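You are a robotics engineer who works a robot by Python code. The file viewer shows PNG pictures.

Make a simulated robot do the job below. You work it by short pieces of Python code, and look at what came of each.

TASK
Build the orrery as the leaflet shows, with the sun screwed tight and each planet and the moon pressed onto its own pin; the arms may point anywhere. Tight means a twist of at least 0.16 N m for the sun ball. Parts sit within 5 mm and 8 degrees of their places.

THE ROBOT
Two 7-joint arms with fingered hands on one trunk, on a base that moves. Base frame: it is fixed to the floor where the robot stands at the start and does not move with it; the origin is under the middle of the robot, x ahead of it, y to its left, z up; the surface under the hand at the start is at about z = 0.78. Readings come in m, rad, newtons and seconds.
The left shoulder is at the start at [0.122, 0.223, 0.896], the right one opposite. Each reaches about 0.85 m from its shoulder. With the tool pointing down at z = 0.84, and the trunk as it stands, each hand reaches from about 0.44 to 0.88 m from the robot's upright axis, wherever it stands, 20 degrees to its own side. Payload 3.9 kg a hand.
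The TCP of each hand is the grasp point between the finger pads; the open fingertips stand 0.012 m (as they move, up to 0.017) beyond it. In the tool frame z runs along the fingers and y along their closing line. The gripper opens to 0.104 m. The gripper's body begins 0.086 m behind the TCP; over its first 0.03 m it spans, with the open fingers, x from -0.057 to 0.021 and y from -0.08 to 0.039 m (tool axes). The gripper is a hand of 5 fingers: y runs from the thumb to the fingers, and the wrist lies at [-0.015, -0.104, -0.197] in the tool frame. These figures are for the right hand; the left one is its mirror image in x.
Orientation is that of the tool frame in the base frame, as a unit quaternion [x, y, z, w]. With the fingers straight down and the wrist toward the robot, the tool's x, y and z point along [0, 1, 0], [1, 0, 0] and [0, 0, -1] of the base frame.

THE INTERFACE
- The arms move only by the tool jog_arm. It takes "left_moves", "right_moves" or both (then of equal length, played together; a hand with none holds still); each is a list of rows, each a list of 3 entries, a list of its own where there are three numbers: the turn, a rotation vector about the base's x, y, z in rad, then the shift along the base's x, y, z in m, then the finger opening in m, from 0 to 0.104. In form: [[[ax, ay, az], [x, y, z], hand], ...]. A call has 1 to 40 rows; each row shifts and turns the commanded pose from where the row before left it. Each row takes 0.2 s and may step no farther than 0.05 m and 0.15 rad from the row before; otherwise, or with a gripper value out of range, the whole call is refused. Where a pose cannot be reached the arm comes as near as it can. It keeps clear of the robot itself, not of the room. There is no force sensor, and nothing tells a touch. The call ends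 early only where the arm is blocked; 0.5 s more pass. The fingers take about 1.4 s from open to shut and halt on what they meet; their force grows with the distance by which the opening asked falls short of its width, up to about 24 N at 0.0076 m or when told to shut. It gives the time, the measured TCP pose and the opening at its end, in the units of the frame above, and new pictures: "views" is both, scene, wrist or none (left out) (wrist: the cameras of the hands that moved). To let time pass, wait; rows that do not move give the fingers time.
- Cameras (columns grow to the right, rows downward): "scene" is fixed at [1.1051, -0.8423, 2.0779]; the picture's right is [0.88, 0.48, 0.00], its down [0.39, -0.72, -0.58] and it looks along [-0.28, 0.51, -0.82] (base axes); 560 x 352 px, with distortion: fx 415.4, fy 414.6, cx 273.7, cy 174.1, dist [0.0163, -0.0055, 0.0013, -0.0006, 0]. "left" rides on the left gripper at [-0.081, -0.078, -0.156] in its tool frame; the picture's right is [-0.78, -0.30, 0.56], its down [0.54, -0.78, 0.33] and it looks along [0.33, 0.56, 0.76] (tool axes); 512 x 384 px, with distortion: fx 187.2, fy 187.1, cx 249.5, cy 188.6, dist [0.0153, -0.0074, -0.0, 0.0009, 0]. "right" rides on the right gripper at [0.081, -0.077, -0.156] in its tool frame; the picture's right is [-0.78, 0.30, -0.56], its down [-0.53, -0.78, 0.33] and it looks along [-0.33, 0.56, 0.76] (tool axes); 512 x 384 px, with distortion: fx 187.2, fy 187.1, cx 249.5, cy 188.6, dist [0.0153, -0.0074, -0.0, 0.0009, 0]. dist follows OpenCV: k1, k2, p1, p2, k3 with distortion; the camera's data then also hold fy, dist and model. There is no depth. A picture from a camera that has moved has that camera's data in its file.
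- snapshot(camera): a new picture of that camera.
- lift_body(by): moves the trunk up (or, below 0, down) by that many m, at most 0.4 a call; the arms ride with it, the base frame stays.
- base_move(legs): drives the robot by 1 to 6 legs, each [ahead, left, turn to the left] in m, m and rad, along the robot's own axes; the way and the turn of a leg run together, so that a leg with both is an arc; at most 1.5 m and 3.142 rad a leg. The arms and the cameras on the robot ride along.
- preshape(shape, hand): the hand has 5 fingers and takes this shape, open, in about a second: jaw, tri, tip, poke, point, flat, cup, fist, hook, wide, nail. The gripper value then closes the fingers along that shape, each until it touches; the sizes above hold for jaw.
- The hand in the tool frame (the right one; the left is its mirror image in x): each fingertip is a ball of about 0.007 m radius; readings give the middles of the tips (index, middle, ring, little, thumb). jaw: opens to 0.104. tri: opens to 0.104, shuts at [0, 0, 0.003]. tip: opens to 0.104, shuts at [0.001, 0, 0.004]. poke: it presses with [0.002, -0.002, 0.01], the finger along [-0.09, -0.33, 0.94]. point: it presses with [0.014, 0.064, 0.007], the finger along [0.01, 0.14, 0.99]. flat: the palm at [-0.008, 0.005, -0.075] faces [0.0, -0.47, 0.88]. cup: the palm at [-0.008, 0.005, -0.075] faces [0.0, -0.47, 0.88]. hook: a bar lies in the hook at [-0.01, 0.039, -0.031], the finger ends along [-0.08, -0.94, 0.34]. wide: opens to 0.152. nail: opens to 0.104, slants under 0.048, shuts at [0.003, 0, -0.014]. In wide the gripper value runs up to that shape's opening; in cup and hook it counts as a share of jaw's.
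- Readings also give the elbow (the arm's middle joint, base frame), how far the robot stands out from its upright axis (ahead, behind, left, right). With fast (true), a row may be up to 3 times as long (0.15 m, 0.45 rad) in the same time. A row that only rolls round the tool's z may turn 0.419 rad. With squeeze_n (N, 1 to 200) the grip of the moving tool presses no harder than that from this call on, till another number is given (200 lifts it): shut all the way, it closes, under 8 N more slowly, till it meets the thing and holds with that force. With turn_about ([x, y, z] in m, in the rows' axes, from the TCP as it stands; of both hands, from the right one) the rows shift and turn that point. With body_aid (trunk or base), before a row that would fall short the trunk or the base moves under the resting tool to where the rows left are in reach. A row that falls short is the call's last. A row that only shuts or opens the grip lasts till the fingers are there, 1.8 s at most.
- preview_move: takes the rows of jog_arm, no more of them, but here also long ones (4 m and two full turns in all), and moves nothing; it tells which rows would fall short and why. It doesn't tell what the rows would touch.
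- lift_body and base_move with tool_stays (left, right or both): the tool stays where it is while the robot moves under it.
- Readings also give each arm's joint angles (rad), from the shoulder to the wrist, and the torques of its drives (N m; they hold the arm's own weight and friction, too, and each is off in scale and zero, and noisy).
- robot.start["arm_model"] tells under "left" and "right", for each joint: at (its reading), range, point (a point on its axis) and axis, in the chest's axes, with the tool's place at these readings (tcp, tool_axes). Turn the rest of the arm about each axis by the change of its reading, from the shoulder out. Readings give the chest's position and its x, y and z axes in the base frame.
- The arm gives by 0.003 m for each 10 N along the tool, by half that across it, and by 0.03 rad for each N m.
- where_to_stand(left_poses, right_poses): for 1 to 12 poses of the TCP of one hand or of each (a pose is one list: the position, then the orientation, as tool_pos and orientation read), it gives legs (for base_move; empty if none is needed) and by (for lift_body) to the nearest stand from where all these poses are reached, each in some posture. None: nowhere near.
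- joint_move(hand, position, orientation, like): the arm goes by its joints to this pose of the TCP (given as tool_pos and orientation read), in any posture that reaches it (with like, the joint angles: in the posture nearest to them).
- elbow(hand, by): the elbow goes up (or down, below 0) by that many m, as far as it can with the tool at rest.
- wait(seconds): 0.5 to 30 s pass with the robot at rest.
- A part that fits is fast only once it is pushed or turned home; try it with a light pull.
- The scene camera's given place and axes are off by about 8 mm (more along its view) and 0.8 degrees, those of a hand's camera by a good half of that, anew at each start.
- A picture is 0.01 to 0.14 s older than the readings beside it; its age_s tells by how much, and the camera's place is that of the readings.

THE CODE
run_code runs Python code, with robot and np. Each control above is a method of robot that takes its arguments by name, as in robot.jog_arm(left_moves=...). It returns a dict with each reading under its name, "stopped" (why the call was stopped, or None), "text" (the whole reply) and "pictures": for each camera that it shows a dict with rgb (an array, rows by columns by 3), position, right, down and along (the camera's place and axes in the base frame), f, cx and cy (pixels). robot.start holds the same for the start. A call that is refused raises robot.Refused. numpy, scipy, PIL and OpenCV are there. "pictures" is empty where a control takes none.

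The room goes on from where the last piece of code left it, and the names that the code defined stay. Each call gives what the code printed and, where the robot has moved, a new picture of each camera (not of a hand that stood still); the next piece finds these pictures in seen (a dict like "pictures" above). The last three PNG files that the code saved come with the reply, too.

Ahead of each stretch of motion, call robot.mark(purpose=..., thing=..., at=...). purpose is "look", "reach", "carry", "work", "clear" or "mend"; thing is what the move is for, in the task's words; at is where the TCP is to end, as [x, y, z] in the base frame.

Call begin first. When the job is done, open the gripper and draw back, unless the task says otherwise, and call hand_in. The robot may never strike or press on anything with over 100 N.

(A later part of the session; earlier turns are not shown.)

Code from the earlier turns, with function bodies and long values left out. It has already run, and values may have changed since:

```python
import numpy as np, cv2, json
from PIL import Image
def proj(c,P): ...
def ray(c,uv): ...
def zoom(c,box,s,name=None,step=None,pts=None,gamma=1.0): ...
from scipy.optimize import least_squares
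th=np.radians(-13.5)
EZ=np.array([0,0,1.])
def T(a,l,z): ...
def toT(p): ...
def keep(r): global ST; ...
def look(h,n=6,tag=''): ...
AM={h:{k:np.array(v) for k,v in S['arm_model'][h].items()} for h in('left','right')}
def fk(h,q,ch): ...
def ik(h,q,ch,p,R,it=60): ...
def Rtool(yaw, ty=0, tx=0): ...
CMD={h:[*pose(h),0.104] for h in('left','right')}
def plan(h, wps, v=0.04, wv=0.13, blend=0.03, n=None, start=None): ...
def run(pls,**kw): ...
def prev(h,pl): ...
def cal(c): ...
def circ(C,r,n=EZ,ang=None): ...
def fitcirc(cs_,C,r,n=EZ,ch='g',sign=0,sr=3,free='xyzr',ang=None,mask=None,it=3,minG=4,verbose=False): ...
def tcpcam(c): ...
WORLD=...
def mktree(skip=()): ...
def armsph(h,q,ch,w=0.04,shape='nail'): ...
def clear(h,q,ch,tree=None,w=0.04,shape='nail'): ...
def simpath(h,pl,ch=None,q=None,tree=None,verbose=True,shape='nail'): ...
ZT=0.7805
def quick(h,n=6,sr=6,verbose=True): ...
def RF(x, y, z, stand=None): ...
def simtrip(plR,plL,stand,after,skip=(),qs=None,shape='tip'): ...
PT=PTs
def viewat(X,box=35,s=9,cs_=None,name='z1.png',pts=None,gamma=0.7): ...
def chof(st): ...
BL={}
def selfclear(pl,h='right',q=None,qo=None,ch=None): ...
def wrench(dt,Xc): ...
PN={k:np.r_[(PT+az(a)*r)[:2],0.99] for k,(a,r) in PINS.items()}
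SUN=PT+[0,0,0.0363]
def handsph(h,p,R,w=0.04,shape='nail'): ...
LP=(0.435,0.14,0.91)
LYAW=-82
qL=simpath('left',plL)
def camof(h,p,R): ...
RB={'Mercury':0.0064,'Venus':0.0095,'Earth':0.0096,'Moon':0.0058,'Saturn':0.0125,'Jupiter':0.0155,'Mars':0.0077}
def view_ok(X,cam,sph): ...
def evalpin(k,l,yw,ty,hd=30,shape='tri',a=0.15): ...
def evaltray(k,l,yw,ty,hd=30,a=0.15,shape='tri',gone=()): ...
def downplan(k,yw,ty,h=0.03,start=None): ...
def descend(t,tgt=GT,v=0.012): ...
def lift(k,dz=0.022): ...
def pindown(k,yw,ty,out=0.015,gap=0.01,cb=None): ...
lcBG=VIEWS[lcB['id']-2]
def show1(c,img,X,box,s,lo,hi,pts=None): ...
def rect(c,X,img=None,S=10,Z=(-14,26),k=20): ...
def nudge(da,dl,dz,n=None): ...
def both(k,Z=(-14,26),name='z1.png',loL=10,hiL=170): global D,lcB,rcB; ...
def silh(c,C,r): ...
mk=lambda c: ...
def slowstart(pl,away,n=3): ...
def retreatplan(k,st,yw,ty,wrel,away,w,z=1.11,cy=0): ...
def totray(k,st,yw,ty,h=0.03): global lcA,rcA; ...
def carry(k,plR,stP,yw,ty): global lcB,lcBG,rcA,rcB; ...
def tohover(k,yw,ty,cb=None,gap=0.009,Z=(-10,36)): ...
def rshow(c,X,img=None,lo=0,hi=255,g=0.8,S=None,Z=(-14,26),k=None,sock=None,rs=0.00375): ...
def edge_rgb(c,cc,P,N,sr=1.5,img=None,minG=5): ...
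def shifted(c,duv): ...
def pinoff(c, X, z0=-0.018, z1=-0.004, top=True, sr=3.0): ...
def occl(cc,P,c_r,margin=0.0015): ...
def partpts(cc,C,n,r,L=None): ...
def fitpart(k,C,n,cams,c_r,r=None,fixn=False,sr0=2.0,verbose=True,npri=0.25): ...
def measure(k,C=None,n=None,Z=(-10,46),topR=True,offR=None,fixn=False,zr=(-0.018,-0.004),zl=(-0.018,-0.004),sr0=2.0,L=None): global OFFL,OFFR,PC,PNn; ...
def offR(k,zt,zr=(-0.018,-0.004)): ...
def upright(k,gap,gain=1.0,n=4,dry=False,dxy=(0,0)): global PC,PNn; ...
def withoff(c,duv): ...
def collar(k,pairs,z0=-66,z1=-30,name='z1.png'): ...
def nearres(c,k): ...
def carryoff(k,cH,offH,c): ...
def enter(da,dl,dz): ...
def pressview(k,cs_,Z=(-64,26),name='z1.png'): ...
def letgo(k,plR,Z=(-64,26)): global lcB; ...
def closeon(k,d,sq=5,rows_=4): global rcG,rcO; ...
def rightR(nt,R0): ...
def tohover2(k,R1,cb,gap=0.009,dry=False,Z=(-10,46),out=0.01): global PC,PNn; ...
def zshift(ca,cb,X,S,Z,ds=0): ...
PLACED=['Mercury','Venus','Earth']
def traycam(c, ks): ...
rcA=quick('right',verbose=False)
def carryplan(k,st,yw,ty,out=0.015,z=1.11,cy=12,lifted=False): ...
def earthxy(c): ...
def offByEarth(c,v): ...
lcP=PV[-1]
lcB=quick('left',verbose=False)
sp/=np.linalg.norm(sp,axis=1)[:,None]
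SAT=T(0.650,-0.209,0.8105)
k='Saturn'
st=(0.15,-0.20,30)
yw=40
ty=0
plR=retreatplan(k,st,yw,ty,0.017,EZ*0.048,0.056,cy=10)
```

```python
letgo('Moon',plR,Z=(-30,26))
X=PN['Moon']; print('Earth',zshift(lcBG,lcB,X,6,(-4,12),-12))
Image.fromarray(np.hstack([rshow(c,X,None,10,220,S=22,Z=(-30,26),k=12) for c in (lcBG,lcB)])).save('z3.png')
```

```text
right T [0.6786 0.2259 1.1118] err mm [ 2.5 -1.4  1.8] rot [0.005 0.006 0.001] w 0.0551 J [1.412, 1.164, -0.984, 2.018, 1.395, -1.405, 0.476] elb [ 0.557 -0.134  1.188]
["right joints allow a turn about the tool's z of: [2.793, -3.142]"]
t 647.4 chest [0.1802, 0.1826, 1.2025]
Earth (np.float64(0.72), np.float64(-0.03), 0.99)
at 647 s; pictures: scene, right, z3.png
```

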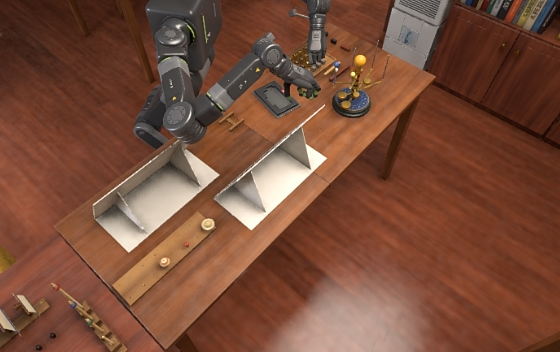

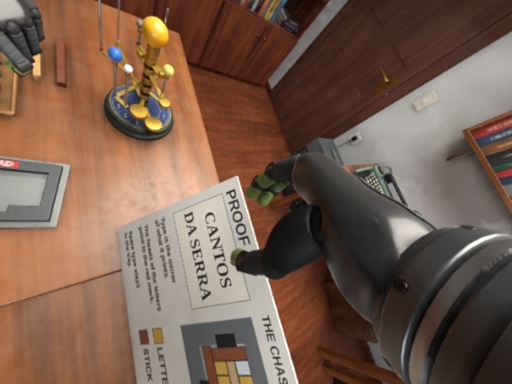

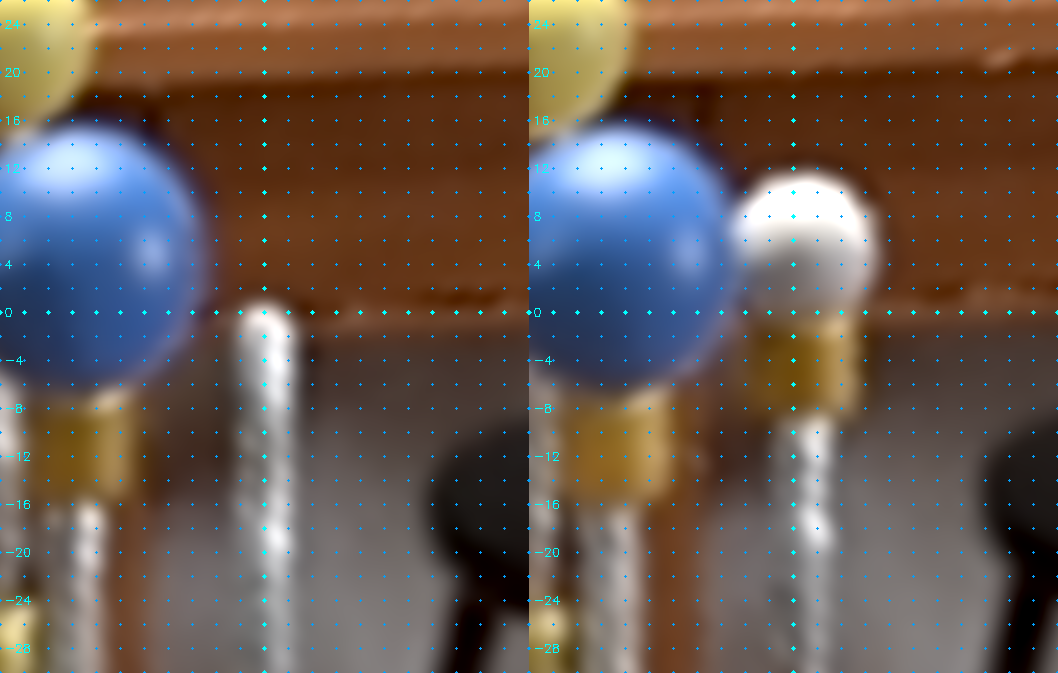

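```python
totray(k,st,yw,ty)
def ringat(c,C0,z=None,free='xy',verbose=True,sr=3,ang=None,mask=None):
    X,r_,n_=fitcirc([c],C0,0.02195,ch=(0,0,1),sign=-1,free=free,sr=sr,verbose=verbose,ang=ang,mask=mask); p,R=tcpcam(c); t=(X-p)@R
    if verbose: print('in tool',np.round(1000*t,1),'n tool',np.round(np.degrees(n_@R),1))
    return X,t,n_
X,t,_=ringat(rcA,T(0.650,-0.209,0.8109)); X2,t2,_=ringat(rcA,X,free='xyz')
print(np.round(1000*rcA['tips'][[0,1,4]],1).tolist())
uv=np.round(proj(cal(rcA),X)); zoom(rcA,(uv[0]-50,uv[1]-50,uv[0]+50,uv[1]+50),8,'z2.png',10,pts=proj(cal(rcA),circ(X,0.022)[0]))
```

```text
leg [-0.219 -0.375 -0.004] now [ 0.1602 -0.1988  0.    ] hd 30.5 None
left [0.4664 0.1376 0.9116] err [ 1.4 -4.7  1.6] [-0.005  0.003 -0.002] 0.03
right [ 0.6823 -0.209   1.1128] err [-2.9 -5.5  2.8] [ 0.004  0.004 -0.008] 0.0555
t 650.5 chest [0.0843, -0.2403, 1.2028]
loc 173 med 0.05 [-0.4 -2.1  0.4  0.3  1.4 -0.1]
sim right 9 err 0.0000 lim 0.38(j4) upper:60 fore:37 wrist:48 tips:45 body:58 roll:76 cam:36 [ 0.86  1.15 -1.28  2.09  0.6  -0.96  0.98] [ 0.53  -0.58   1.105]
right T [ 0.6508 -0.2074  0.8446] err mm [0.8 1.6 0.6] rot [ 0.003  0.001 -0.002] w 0.0554 J [0.853, 1.155, -1.265, 2.098, 0.597, -0.963, 0.983] elb [ 0.529 -0.578  1.104]
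["right joints allow a turn about the tool's z of: [2.094, -3.665]"]
t 653.2 chest [0.0862, -0.2385, 1.2011]
circ [ 0.6501 -0.2072  0.8109] r 0.0220 tilt [0. 0.] n [71] med 0.12
in tool [-0.6  0.9 33.6] n tool [  0.1   0.1 -57.3]
circ [ 0.6503 -0.2072  0.8107] r 0.0220 tilt [0. 0.] n [71] med 0.12
in tool [-0.7  1.  33.8] n tool [  0.1   0.1 -57.3]
[[8.7, 35.7, 4.0], [-8.2, 34.8, 4.1], [0.2, -36.0, 3.5]]
at 653 s; pictures: scene, right, left, z1.png, z2.png
```

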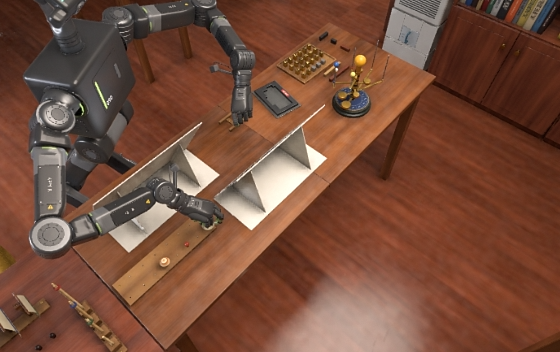

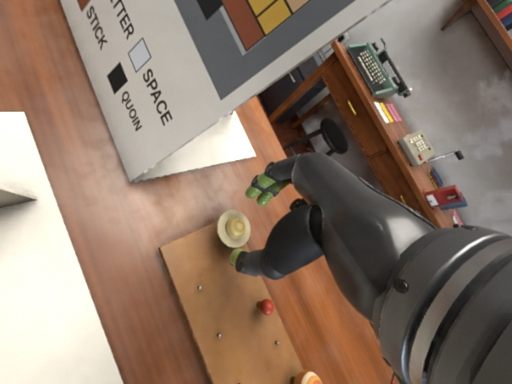

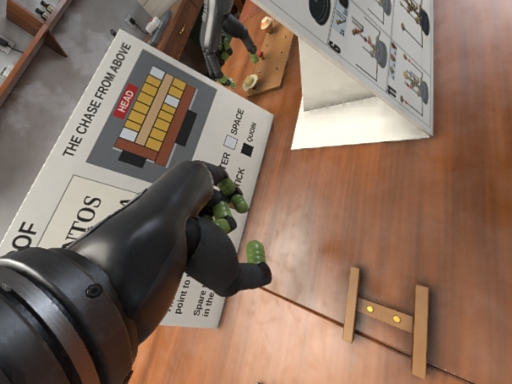

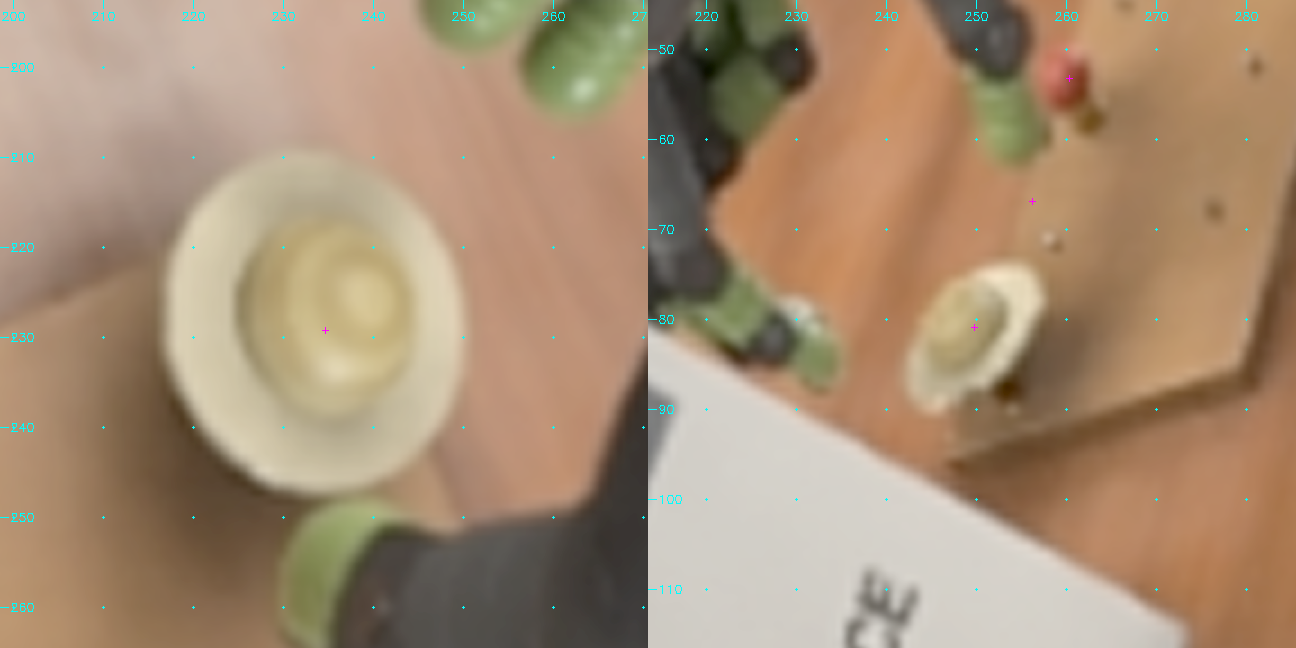

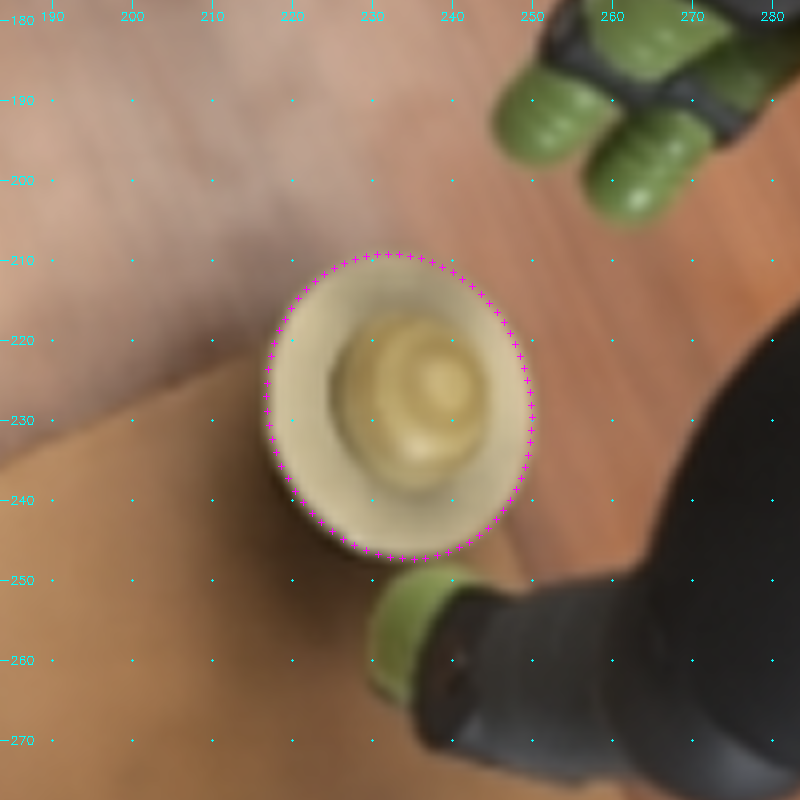

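```python
GS=np.array([0.0001,0.0008,0.0026])
r=descend(t,GS); assert not r['stopped']
rcA=quick('right',verbose=False); lcA=quick('left',verbose=False)
p,R=tcpcam(rcA); X,t,_=ringat(rcA,X); X2,t2,_=ringat(rcA,X,free='xyz')
print(np.round(1000*rcA['tips'][[0,1,4]],1).tolist())
viewat(X,36,9,cs_=[rcA,lcA],pts=circ(X,0.022)[0][::3])
```

```text
right T [ 0.6526 -0.2095  0.8138] err mm [ 2.1 -0.1  0.8] rot [ 0.003  0.001 -0.002] w 0.0554 J [0.796, 1.129, -1.279, 2.04, 0.527, -0.906, 1.002] elb [ 0.531 -0.577  1.094]
["right joints allow a turn about the tool's z of: [2.094, -3.665]"]
t 654.8 chest [0.0862, -0.2384, 1.2011]
circ [ 0.6503 -0.2067  0.8109] r 0.0220 tilt [0. 0.] n [64] med 0.12
in tool [0.6 0.6 3.6] n tool [  0.2   0.3 -57.3]
circ [ 0.651  -0.2068  0.8099] r 0.0220 tilt [0. 0.] n [64] med 0.11
in tool [0.1 1.1 4.6] n tool [  0.2   0.3 -57.3]
[[8.7, 35.7, 4.0], [-8.2, 34.8, 4.1], [0.2, -36.0, 3.5]]
at 655 s; pictures: scene, right, z1.png
```

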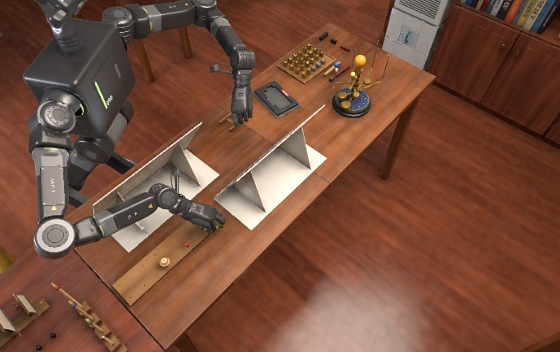

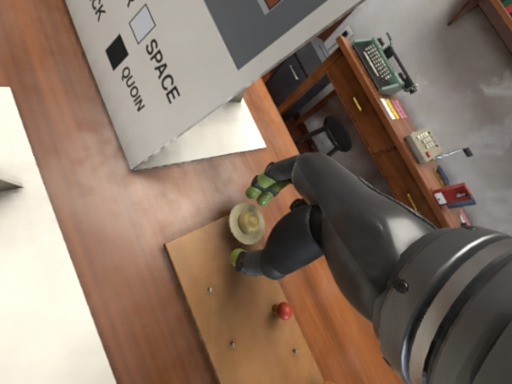

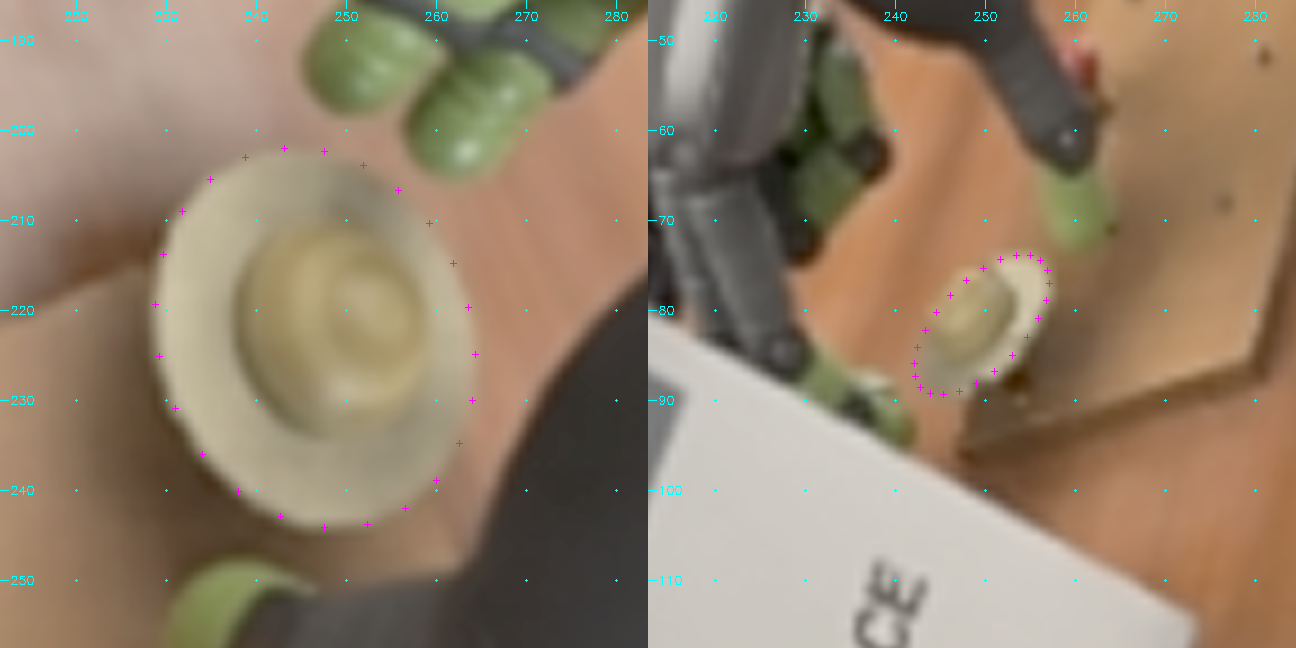

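```python
p,R,w=CMD['right']; rcO=rcA; p1=p+R@np.array([0.0002,0,0.0016])
r=run({'right':[(p1,R,w)]*2+[(p1,R,0.0)]*4},squeeze_n=6)
rcG=quick('right',verbose=False); lcG=quick('left',verbose=False)
print(np.round(1000*rcG['tips'][[0,1,4]],1).tolist())
Xg,tg,_=ringat(rcG,X); Xg2,tg2,ng=ringat(rcG,Xg,free='xyab')
viewat(X,36,9,cs_=[rcG,lcG],pts=circ(Xg,0.022)[0][::3])
```

```text
right T [ 0.6515 -0.2091  0.8117] err mm [1.1 0.2 0.3] rot [ 0.003  0.001 -0.002] w 0.0237 J [0.792, 1.126, -1.279, 2.035, 0.524, -0.904, 1.004] elb [ 0.527 -0.575  1.091]
["right joints allow a turn about the tool's z of: [2.094, -3.665]"]
t 657.3 chest [0.0862, -0.2385, 1.2011]
[[8.2, 15.0, 2.6], [-8.9, 14.3, 2.3], [0.9, -15.5, 1.1]]
circ [ 0.6546 -0.2055  0.8109] r 0.0220 tilt [0. 0.] n [17] med 0.19
in tool [-0.9  4.2  1.6] n tool [  0.1   0.3 -57.3]
circ [ 0.6558 -0.2076  0.8109] r 0.0220 tilt [ 0.0375 -0.1414] n [23] med 0.39
in tool [-3.3  3.7  1.6] n tool [ -7.4  -3.2 -56.7]
at 657 s; pictures: scene, right, z1.png
```

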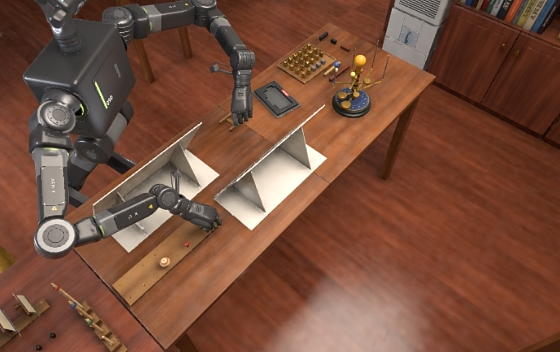

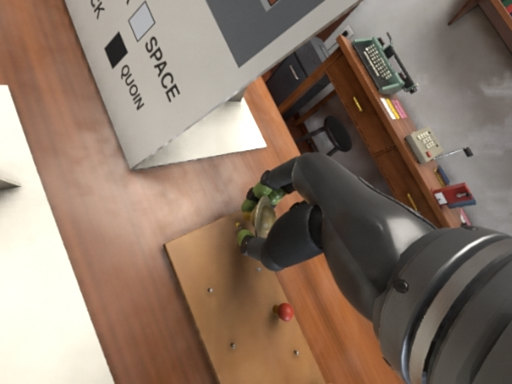

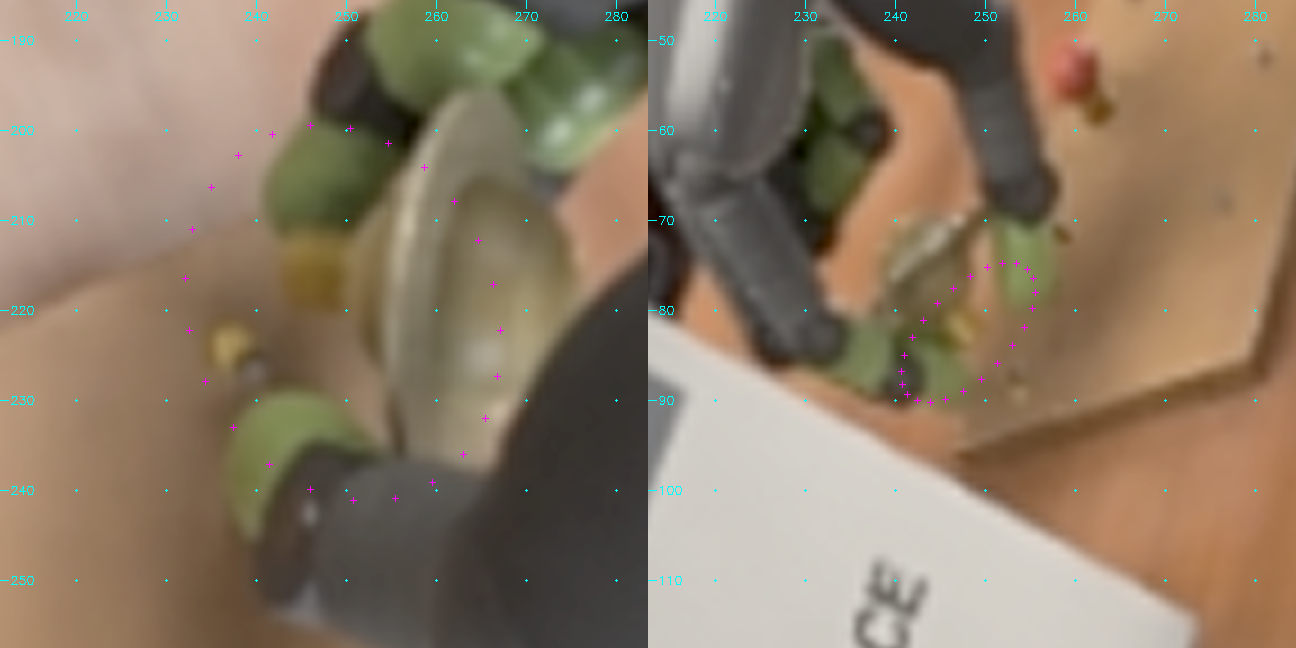

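```python
rcG=quick('right',n=10,verbose=False); lcG=quick('left',n=10,verbose=False)
print(rcG['w'],np.round(1000*rcG['tips'],1).tolist())
Image.fromarray(np.hstack([zoom(rcG,(225,175,295,260),11,None,10,gamma=0.75),zoom(lcG,(222,55,268,100),935/45,None,5,gamma=0.75)[:935]])).save('z1.png')
```

```text
0.0237 [[8.2, 15.0, 2.6], [-8.9, 14.3, 2.3], [-23.7, -8.1, -61.7], [-36.0, -7.3, -67.9], [0.9, -15.5, 1.1]]
at 657 s; pictures: z1.png
```

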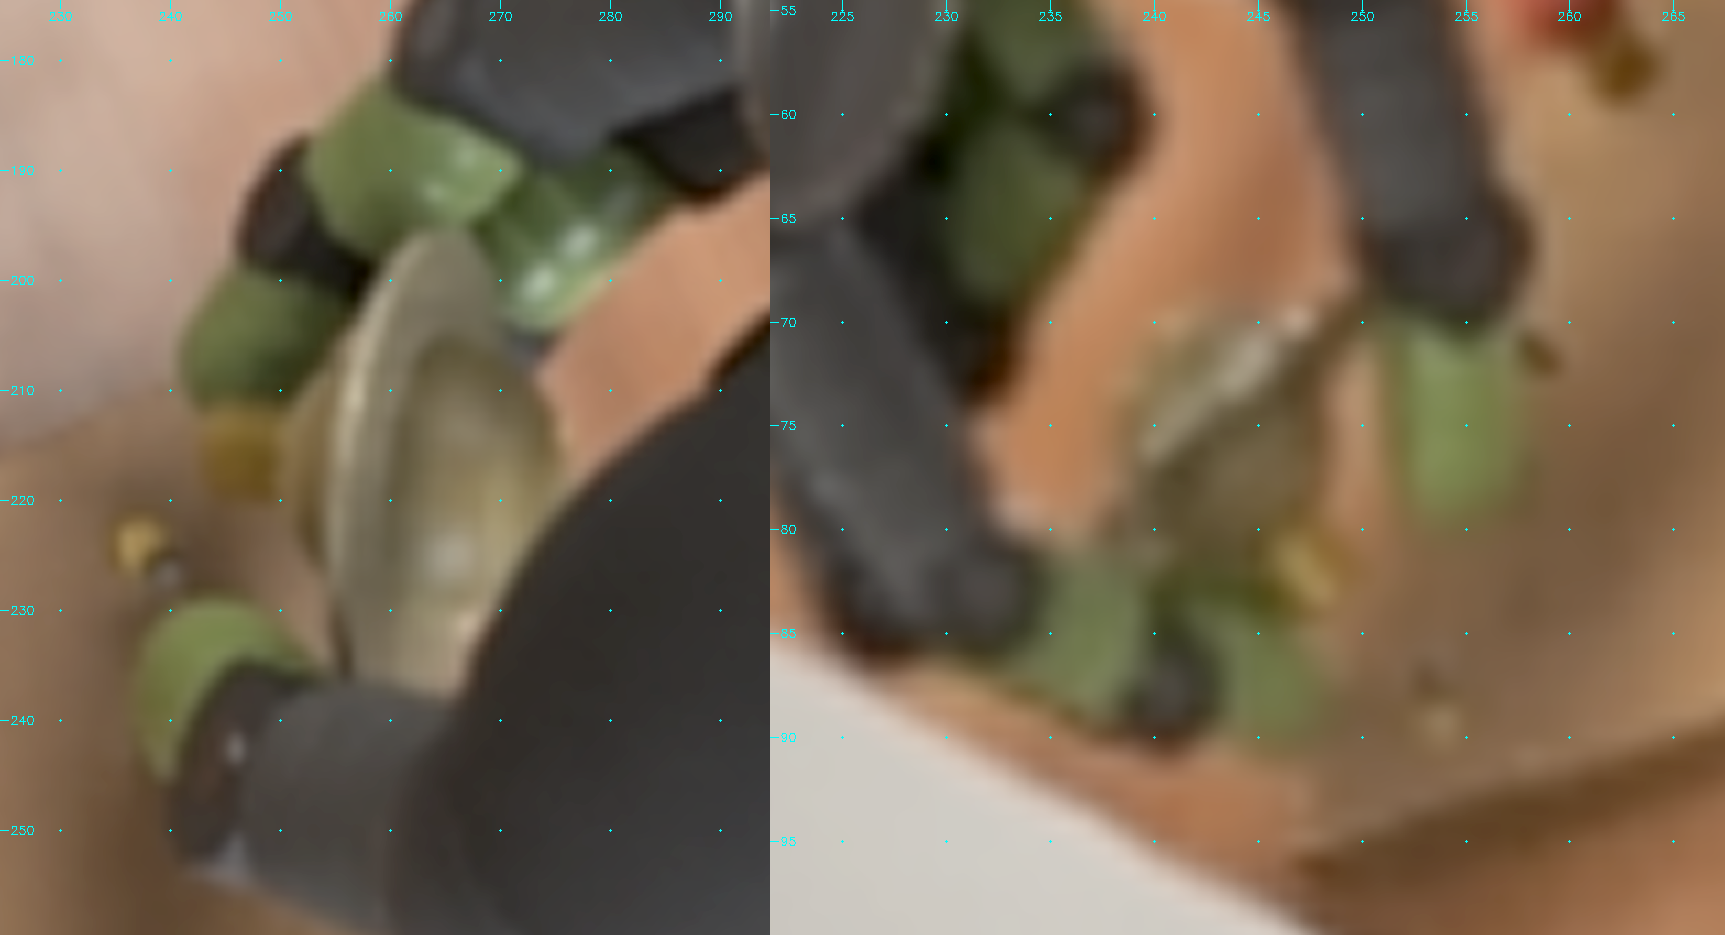

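```python
def zp(pts,x0,y0,s,off=0): 
    P=np.array(pts,float); P[:,0]-=off; return np.array([x0,y0])+(P+0.5)/s-0.5
ringR=zp([(440,230),(400,250),(365,310),(340,390),(330,480),(333,570),(348,650),(475,255),(495,310)],225,175,11)
ballR=zp([(530,360),(552,420),(558,460),(281,470),(297,405),(300,530)],225,175,11)
sockR=zp([(232,458)],225,175,11)
sL=935/45
ringL=zp([(1365,292),(1100,530),(1250,395)],222,55,sL,770); ballL=zp([(1320,470),(1180,335),(1125,420),(1310,510)],222,55,sL,770); sockL=zp([(1312,572)],222,55,sL,770)
offL=proj(cal(lcA),X)-proj(cal(lcA),X)
def curved(U,E): 
    d=np.linalg.norm(U[None]-E[:,None],axis=2); return d.min(1)
A360=np.radians(np.arange(0,360,0.25))
def silb(cc,C,r):
    v=C-cc['position']; d=np.linalg.norm(v); v=v/d; return circ(C-v*r*r/d,r*np.sqrt(1-r*r/d/d),v,A360)[0]
p,R=tcpcam(rcG); cR=cal(rcG); cL=cal(lcG)
def res(x):
    C=p+R@x[:3]; n=R@(np.array([x[3],x[4],1])/np.linalg.norm([x[3],x[4],1])); rg=circ(C,0.022,n,A360)[0]; S=C+n*0.0165
    return np.r_[curved(proj(cR,rg),ringR),curved(proj(cR,silb(cR,C,0.0125)),ballR),(proj(cR,S)-sockR[0])*0.7,
       0.7*curved(proj(cL,rg),ringL),0.7*curved(proj(cL,silb(cL,C,0.0125)),ballL),0.7*(proj(cL,S)-sockL[0])]
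best=None
for x0 in ([0,0,-0.02,0,0.4],[0,-0.003,-0.02,0.2,0.5],[0.002,0,-0.015,0.3,0.3]):
    o=least_squares(res,x0,x_scale=[0.001]*3+[0.05]*2,diff_step=1e-2,loss='soft_l1',f_scale=0.5); print(np.round(o.x[:3]*1000,1),np.round(o.x[3:],3),round(o.cost,2))
    if best is None or o.cost<best.cost: best=o
x=best.x; print(np.round(best.fun,1)); ct=x[:3]; nt=np.array([x[3],x[4],1]); nt/=np.linalg.norm(nt); print('tilt',np.degrees(np.arccos(nt[2])),'socket bottom',np.round(1000*(ct+nt*0.0197),1))
def satpts(cc,C,n): return np.vstack([circ(C,0.022,n)[0],silb(cc,C,0.0125)[::30],circ(C+n*0.0197,0.00425,n)[0][::6]])
Image.fromarray(np.hstack([zoom(rcG,(225,175,295,260),11,None,10,gamma=0.75,pts=proj(cR,satpts(cR,p+R@ct,R@nt))),zoom(lcG,(222,55,268,100),935/45,None,5,gamma=0.75,pts=proj(cL,satpts(cL,p+R@ct,R@nt)))[:935]])).save('z1.png')
```

```text
[ -4.1   4.1 -15.9] [ 0.735 -0.011] 2.01
[ -4.1   4.1 -15.9] [ 0.735 -0.011] 2.01
[ -4.1   4.1 -15.9] [ 0.734 -0.011] 2.01
[ 0.5  0.4  0.1  0.2  0.1  0.2  0.5  0.2  0.4  1.1  0.4  0.7  0.3  0.2  0.2  1.5 -0.3  0.2  0.2  0.4  0.4  0.1  0.2  0.3  0.2  0.1]
tilt 36.31092358415178 socket bottom [ 7.6  3.9 -0. ]
at 657 s; pictures: z1.png
```

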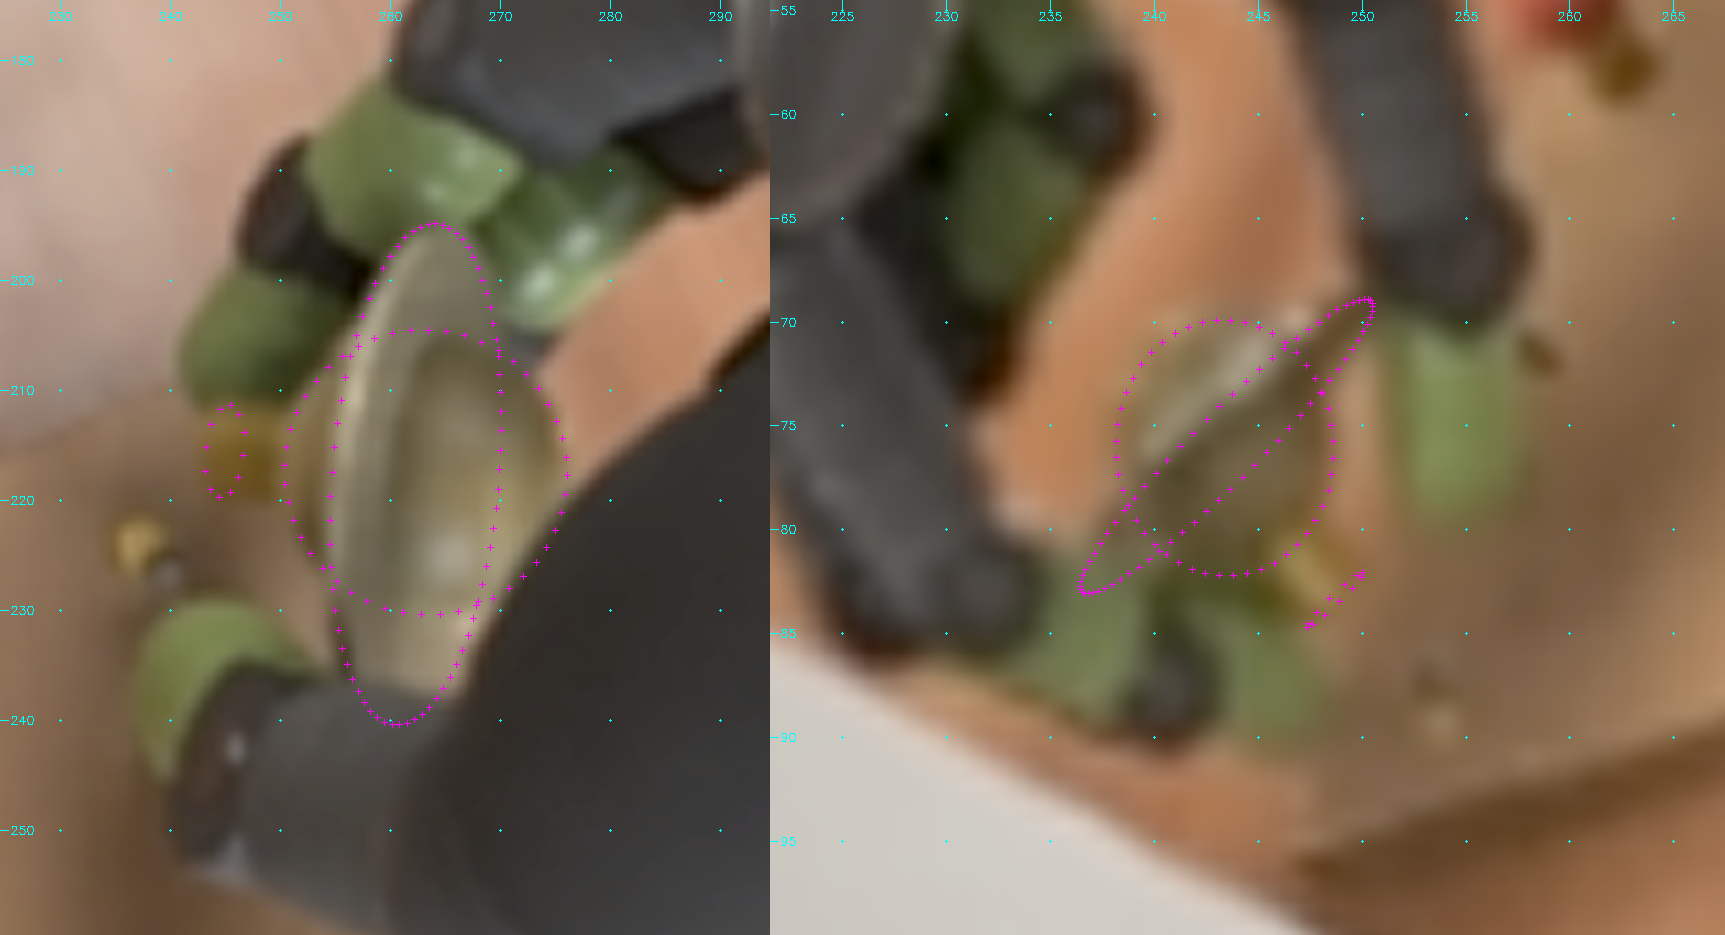

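```python
WORLD.pop('saturn',None); OT=mktree()
def evalsat(l,yw,a=0.15,hd=30):
    st=(a,l,hd); ch=chof(st); pl_=RF(*LP,st); cL=camof('left',pl_,Rtool(LYAW+hd)); X=PN['Saturn']
    R=rightR(nt,Rtool(yw,-36)); p=X+[0,0,0.0125]-R@ct; cR=camof('right',p+[0,0,0.009],R)
    q=np.array(ST['right_joint angles']); p0,R0,_,_=fk('right',q,ch)
    for pp,RR,w in plan('right',[(np.r_[p0[:2],1.1],None,0.02),(p+[0,0,0.1],R,0.02),(p,R,0.02)],start=(p0,R0,0.02)): q,e=ik('right',q,ch,pp,RR,30)
    lo,hi=AM['right']['range'].T; mm=np.minimum(q-lo,hi-q); tr=mktree(('pinSaturn',))
    cl={kk:int(v*1000) for kk,v in clear('right',q,ch,tr,0.066,'tri').items() if v<0.08}
    So=armsph('left',qL,ch,0.03,'nail'); Sr=armsph('right',q,ch,0.03,'tri'); sc=min((np.linalg.norm(P[:,None]-P2[None],axis=2).min()-r1-r2,k1,k2) for k1,(P,r1) in Sr.items() for k2,(P2,r2) in So.items())
    f=lambda c:(lambda d:(np.degrees(np.arctan2(d[1],d[0]))%360,np.degrees(np.arcsin(d[2]/np.linalg.norm(d)))))(toT(c['position']-X))
    H=handsph('right',p+[0,0,0.009],R,0.016,'tri')
    print('l',l,'yaw',yw,'ik %.4f lim %.2f j%d'%(e,mm.min(),mm.argmin()+1),cl,'self %d %s %s'%(sc[0]*1000,sc[1],sc[2]),'L az %.0f el %.0f'%f(cL),'R az %.0f el %.0f'%f(cR),'visL %.1f'%(1000*view_ok(X+[0,0,0.003],cL,H)),np.round(q,2),np.round(toT(fk('right',q,ch)[2][3]),2))
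for l in (0.50,0.54,0.58):
    for yw in (60,75,90,105,120): evalsat(l,yw)
```

```text
l 0.5 yaw 60 ik 0.0000 lim 0.49 j6 {'tips': 49, 'thenar': 72} self 24 cam body L az 168 el 16 R az 179 el 25 visL 3.9 [ 1.45  0.16 -1.55  1.54  0.55 -1.52  0.66] [0.57 0.45 1.15]
l 0.5 yaw 75 ik 0.0000 lim 0.67 j6 {'tips': 45, 'thenar': 58} self 55 cam body L az 168 el 16 R az 194 el 25 visL 3.9 [ 1.4   0.27 -1.5   1.64  0.55 -1.33  0.45] [0.58 0.41 1.14]
l 0.5 yaw 90 ik 0.0000 lim 0.77 j2 {'tips': 47, 'thenar': 49} self 69 body body L az 168 el 16 R az 209 el 25 visL 3.9 [ 1.35  0.37 -1.43  1.69  0.62 -1.13  0.17] [0.59 0.38 1.13]
l 0.5 yaw 105 ik 0.0000 lim 0.84 j4 {'tips': 53, 'thenar': 47, 'body': 78, 'roll': 77} self 72 tips body L az 168 el 16 R az 224 el 25 visL 2.7 [ 1.3   0.44 -1.35  1.68  0.81 -0.95 -0.2 ] [0.59 0.35 1.12]
l 0.5 yaw 120 ik 0.0000 lim 0.88 j2 {'wrist': 79, 'tips': 47, 'thenar': 52, 'body': 73, 'roll': 78} self 71 tips body L az 168 el 16 R az 239 el 25 visL -0.8 [ 1.27  0.48 -1.28  1.61  1.13 -0.84 -0.67] [0.59 0.34 1.11]
l 0.54 yaw 60 ik 0.0000 lim 0.44 j6 {'tips': 49, 'thenar': 72} self 50 cam body L az 160 el 16 R az 179 el 25 visL 3.9 [ 1.43  0.28 -1.54  1.7   0.54 -1.56  0.68] [0.58 0.45 1.15]
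l 0.54 yaw 75 ik 0.0000 lim 0.64 j6 {'tips': 45, 'thenar': 58} self 87 body body L az 160 el 16 R az 194 el 25 visL 3.9 [ 1.38  0.39 -1.48  1.79  0.53 -1.37  0.45] [0.59 0.41 1.14]
l 0.54 yaw 90 ik 0.0000 lim 0.69 j4 {'tips': 47, 'thenar': 49} self 91 body body L az 160 el 16 R az 209 el 25 visL 3.8 [ 1.32  0.49 -1.4   1.83  0.62 -1.16  0.17] [0.59 0.38 1.12]
l 0.54 yaw 105 ik 0.0000 lim 0.71 j4 {'tips': 53, 'thenar': 47, 'body': 78, 'roll': 77} self 91 tips body L az 160 el 16 R az 224 el 25 visL 1.4 [ 1.27  0.56 -1.33  1.81  0.81 -0.96 -0.2 ] [0.59 0.35 1.11]
l 0.54 yaw 120 ik 0.0000 lim 0.78 j4 {'wrist': 79, 'tips': 47, 'thenar': 52, 'body': 73, 'roll': 78} self 94 tips body L az 160 el 16 R az 239 el 25 visL -2.8 [ 1.24  0.59 -1.26  1.73  1.14 -0.85 -0.67] [0.59 0.34 1.11]
l 0.58 yaw 60 ik 0.0000 lim 0.41 j6 {'tips': 49, 'thenar': 72} self 83 cam body L az 153 el 15 R az 179 el 25 visL 3.9 [ 1.41  0.39 -1.52  1.85  0.52 -1.6   0.68] [0.59 0.45 1.14]
l 0.58 yaw 75 ik 0.0000 lim 0.59 j4 {'tips': 45, 'thenar': 58} self 114 body body L az 153 el 15 R az 194 el 25 visL 3.9 [ 1.35  0.51 -1.46  1.93  0.52 -1.39  0.45] [0.59 0.41 1.13]
l 0.58 yaw 90 ik 0.0000 lim 0.56 j4 {'tips': 47, 'thenar': 49} self 118 tips body L az 153 el 15 R az 209 el 25 visL 2.7 [ 1.28  0.61 -1.37  1.95  0.62 -1.16  0.16] [0.59 0.38 1.12]
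l 0.58 yaw 105 ik 0.0000 lim 0.59 j4 {'tips': 53, 'thenar': 47, 'body': 78, 'roll': 77} self 119 tips body L az 153 el 15 R az 224 el 25 visL -0.4 [ 1.23  0.68 -1.3   1.92  0.83 -0.96 -0.21] [0.59 0.35 1.11]
l 0.58 yaw 120 ik 0.0000 lim 0.67 j4 {'wrist': 79, 'tips': 47, 'thenar': 52, 'body': 73, 'roll': 78} self 124 tips body L az 153 el 15 R az 239 el 25 visL -4.6 [ 1.2   0.71 -1.23  1.84  1.16 -0.85 -0.69] [0.58 0.34 1.11]
at 657 s; pictures: none, as the robot has not moved
```

```python
stP=(0.15,0.54,30); YW=95; R1=rightR(nt,Rtool(YW,-36))
robot.mark(purpose='carry',thing='Saturn',at=[float(x) for x in PN[k]+[0,0,0.0125]-R1@ct])
lift(k)
rcA=quick('right',verbose=False); print(rcA['w'],np.round(1000*rcA['tips'][[0,1,4]],1).tolist())
def inhand(c): p,R=tcpcam(c); cc=cal(c); return proj(cc,satpts(cc,p+R@ct,R@nt))
Image.fromarray(np.hstack([zoom(c,(228,180,288,250),12,None,10,gamma=0.75,pts=inhand(c)) for c in (rcG,rcA)])).save('z1.png')
```

```text
right T [ 0.6525 -0.2089  0.8353] err mm [2.1 0.4 1.9] rot [ 0.003  0.001 -0.002] w 0.0015 J [0.827, 1.147, -1.258, 2.079, 0.578, -0.944, 0.981] elb [ 0.532 -0.579  1.102]
["right joints allow a turn about the tool's z of: [2.094, -3.665]"]
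t 658.8 chest [0.0862, -0.2384, 1.2011]
0.0015 [[8.5, 7.1, 4.3], [-9.5, 5.8, 4.2], [-0.1, -10.2, 2.4]]
at 659 s; pictures: scene, right, z1.png
```

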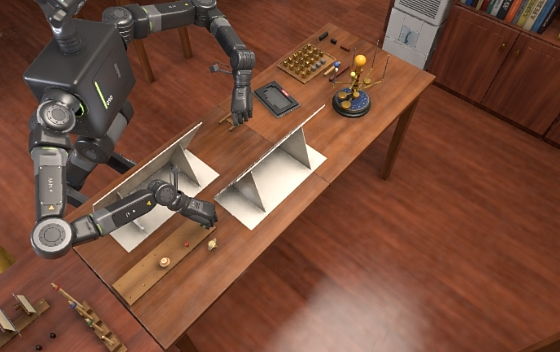

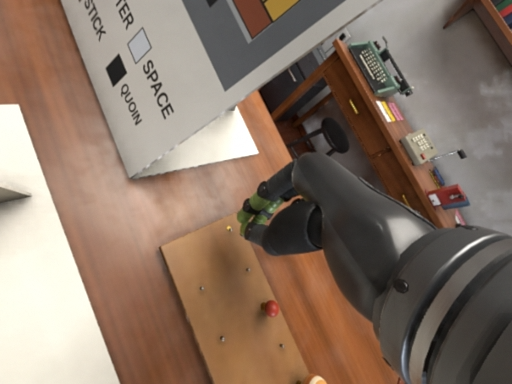

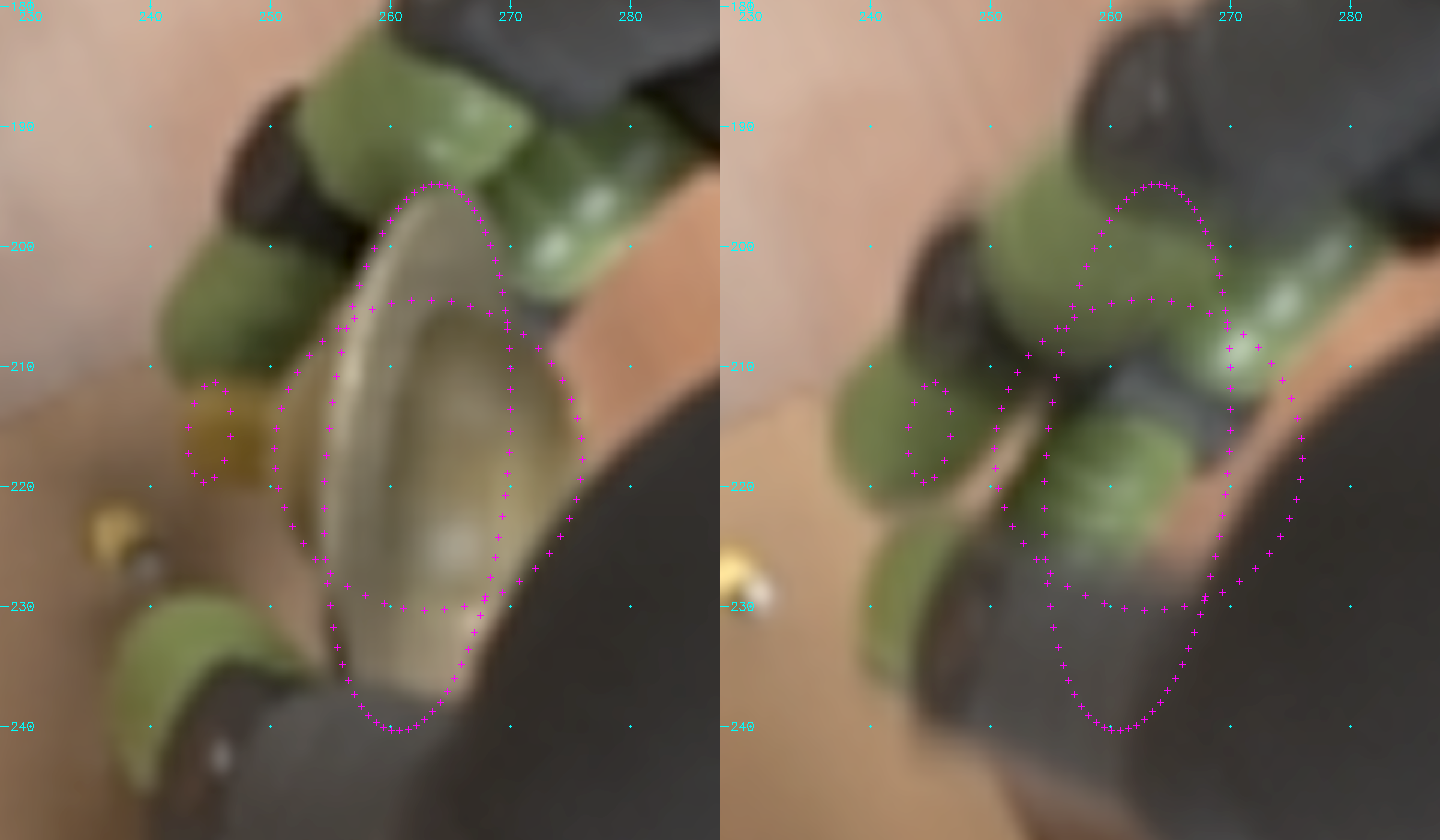

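```python
scA=look('scene',10); rcA=quick('right',n=8); lcA=quick('left',n=8)
print(ST['clock'])
zoom(scA,(150,190,270,290),8,'z1.png',10)
Image.fromarray(np.hstack([rcA['rgb'],lcA['rgb']])).save('z2.png')
```

```text
loc 20 med 0.07 [-0.9 -1.3  0.7 -1.9  2.2 -0.7]
loc 110 med 0.05 [ 0.5  1.  -1.6 -0.9 -0.7 -0.5]
658.8
at 659 s; pictures: z1.png, z2.png
```

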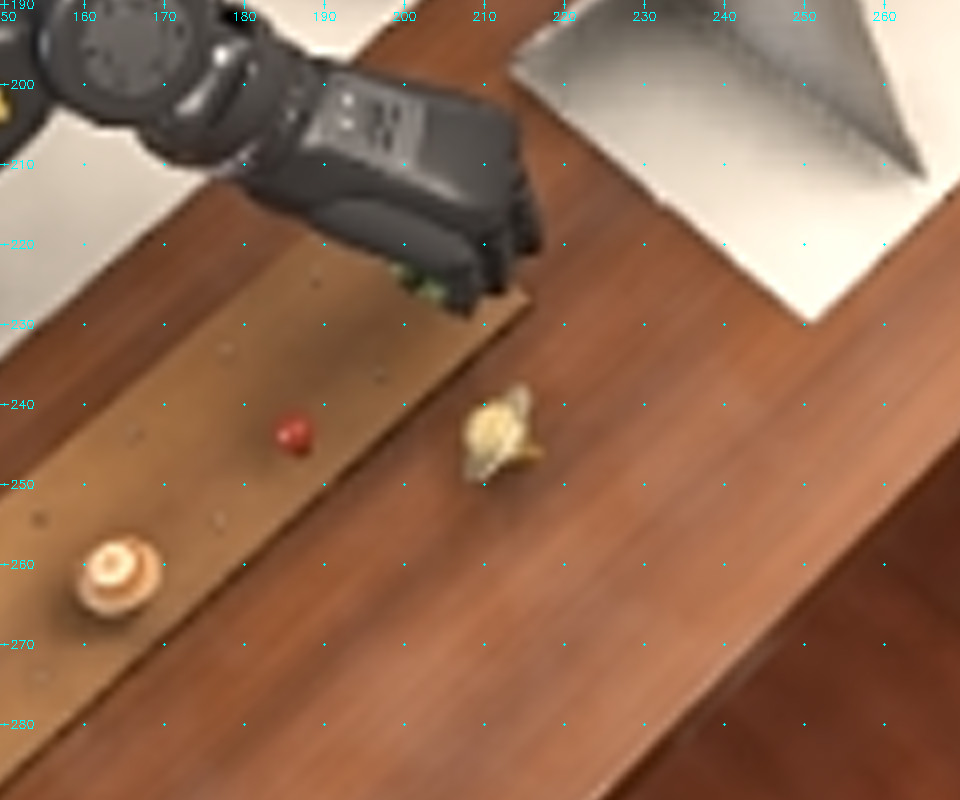

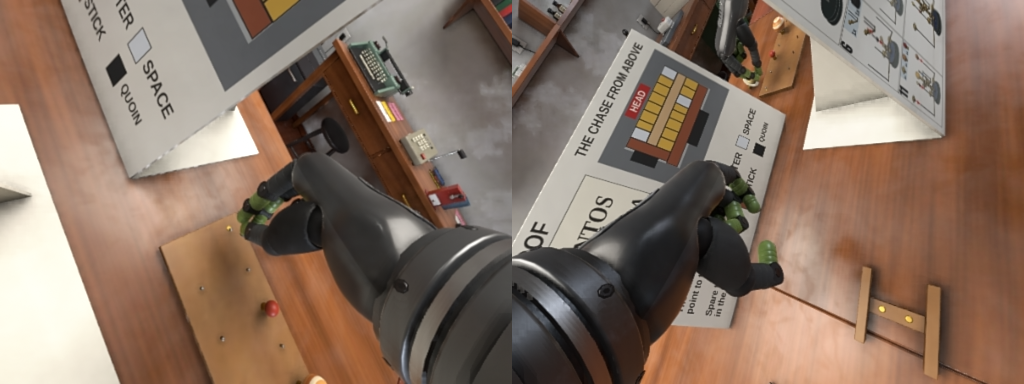

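```python
print('ZT',ZT, 'th',np.degrees(th))
cS=cal(scA)
for nm in ('mars','jupiter'): print(nm,np.round(proj(cS,BL[nm][0]),1))
def onz(c,uv,z):
    cc=cal(c); d=ray(cc,np.array(uv,float)); return cc['position']+d*(z-cc['position'][2])/d[2]
C0=onz(scA,(211.3,243.6),ZT+0.017); print(toT(C0))
ims=[]
for az in (-40,-20,0,20,40):
    u=T(np.cos(np.radians(az)),np.sin(np.radians(az)),0); n=u*np.sin(np.radians(48))-EZ*np.cos(np.radians(48))
    ims.append(zoom(scA,(201,233,223,255),14,None,None,pts=proj(cS,satpts(cS,C0,n)[::3])))
ims.append(zoom(scA,(201,233,223,255),14))
Image.fromarray(np.vstack([np.hstack(ims[:3]),np.hstack(ims[3:])])).save('z1.png')
zoom(scA,(155,232,200,272),14,'z2.png',5,pts=proj(cS,np.array([BL['mars'][0],BL['jupiter'][0]])))
```

```text
ZT 0.7805 th -13.5
mars [186.  244.4]
jupiter [163.7 262.4]
[ 0.7066 -0.244   0.7975]
at 659 s; pictures: z1.png, z2.png
```

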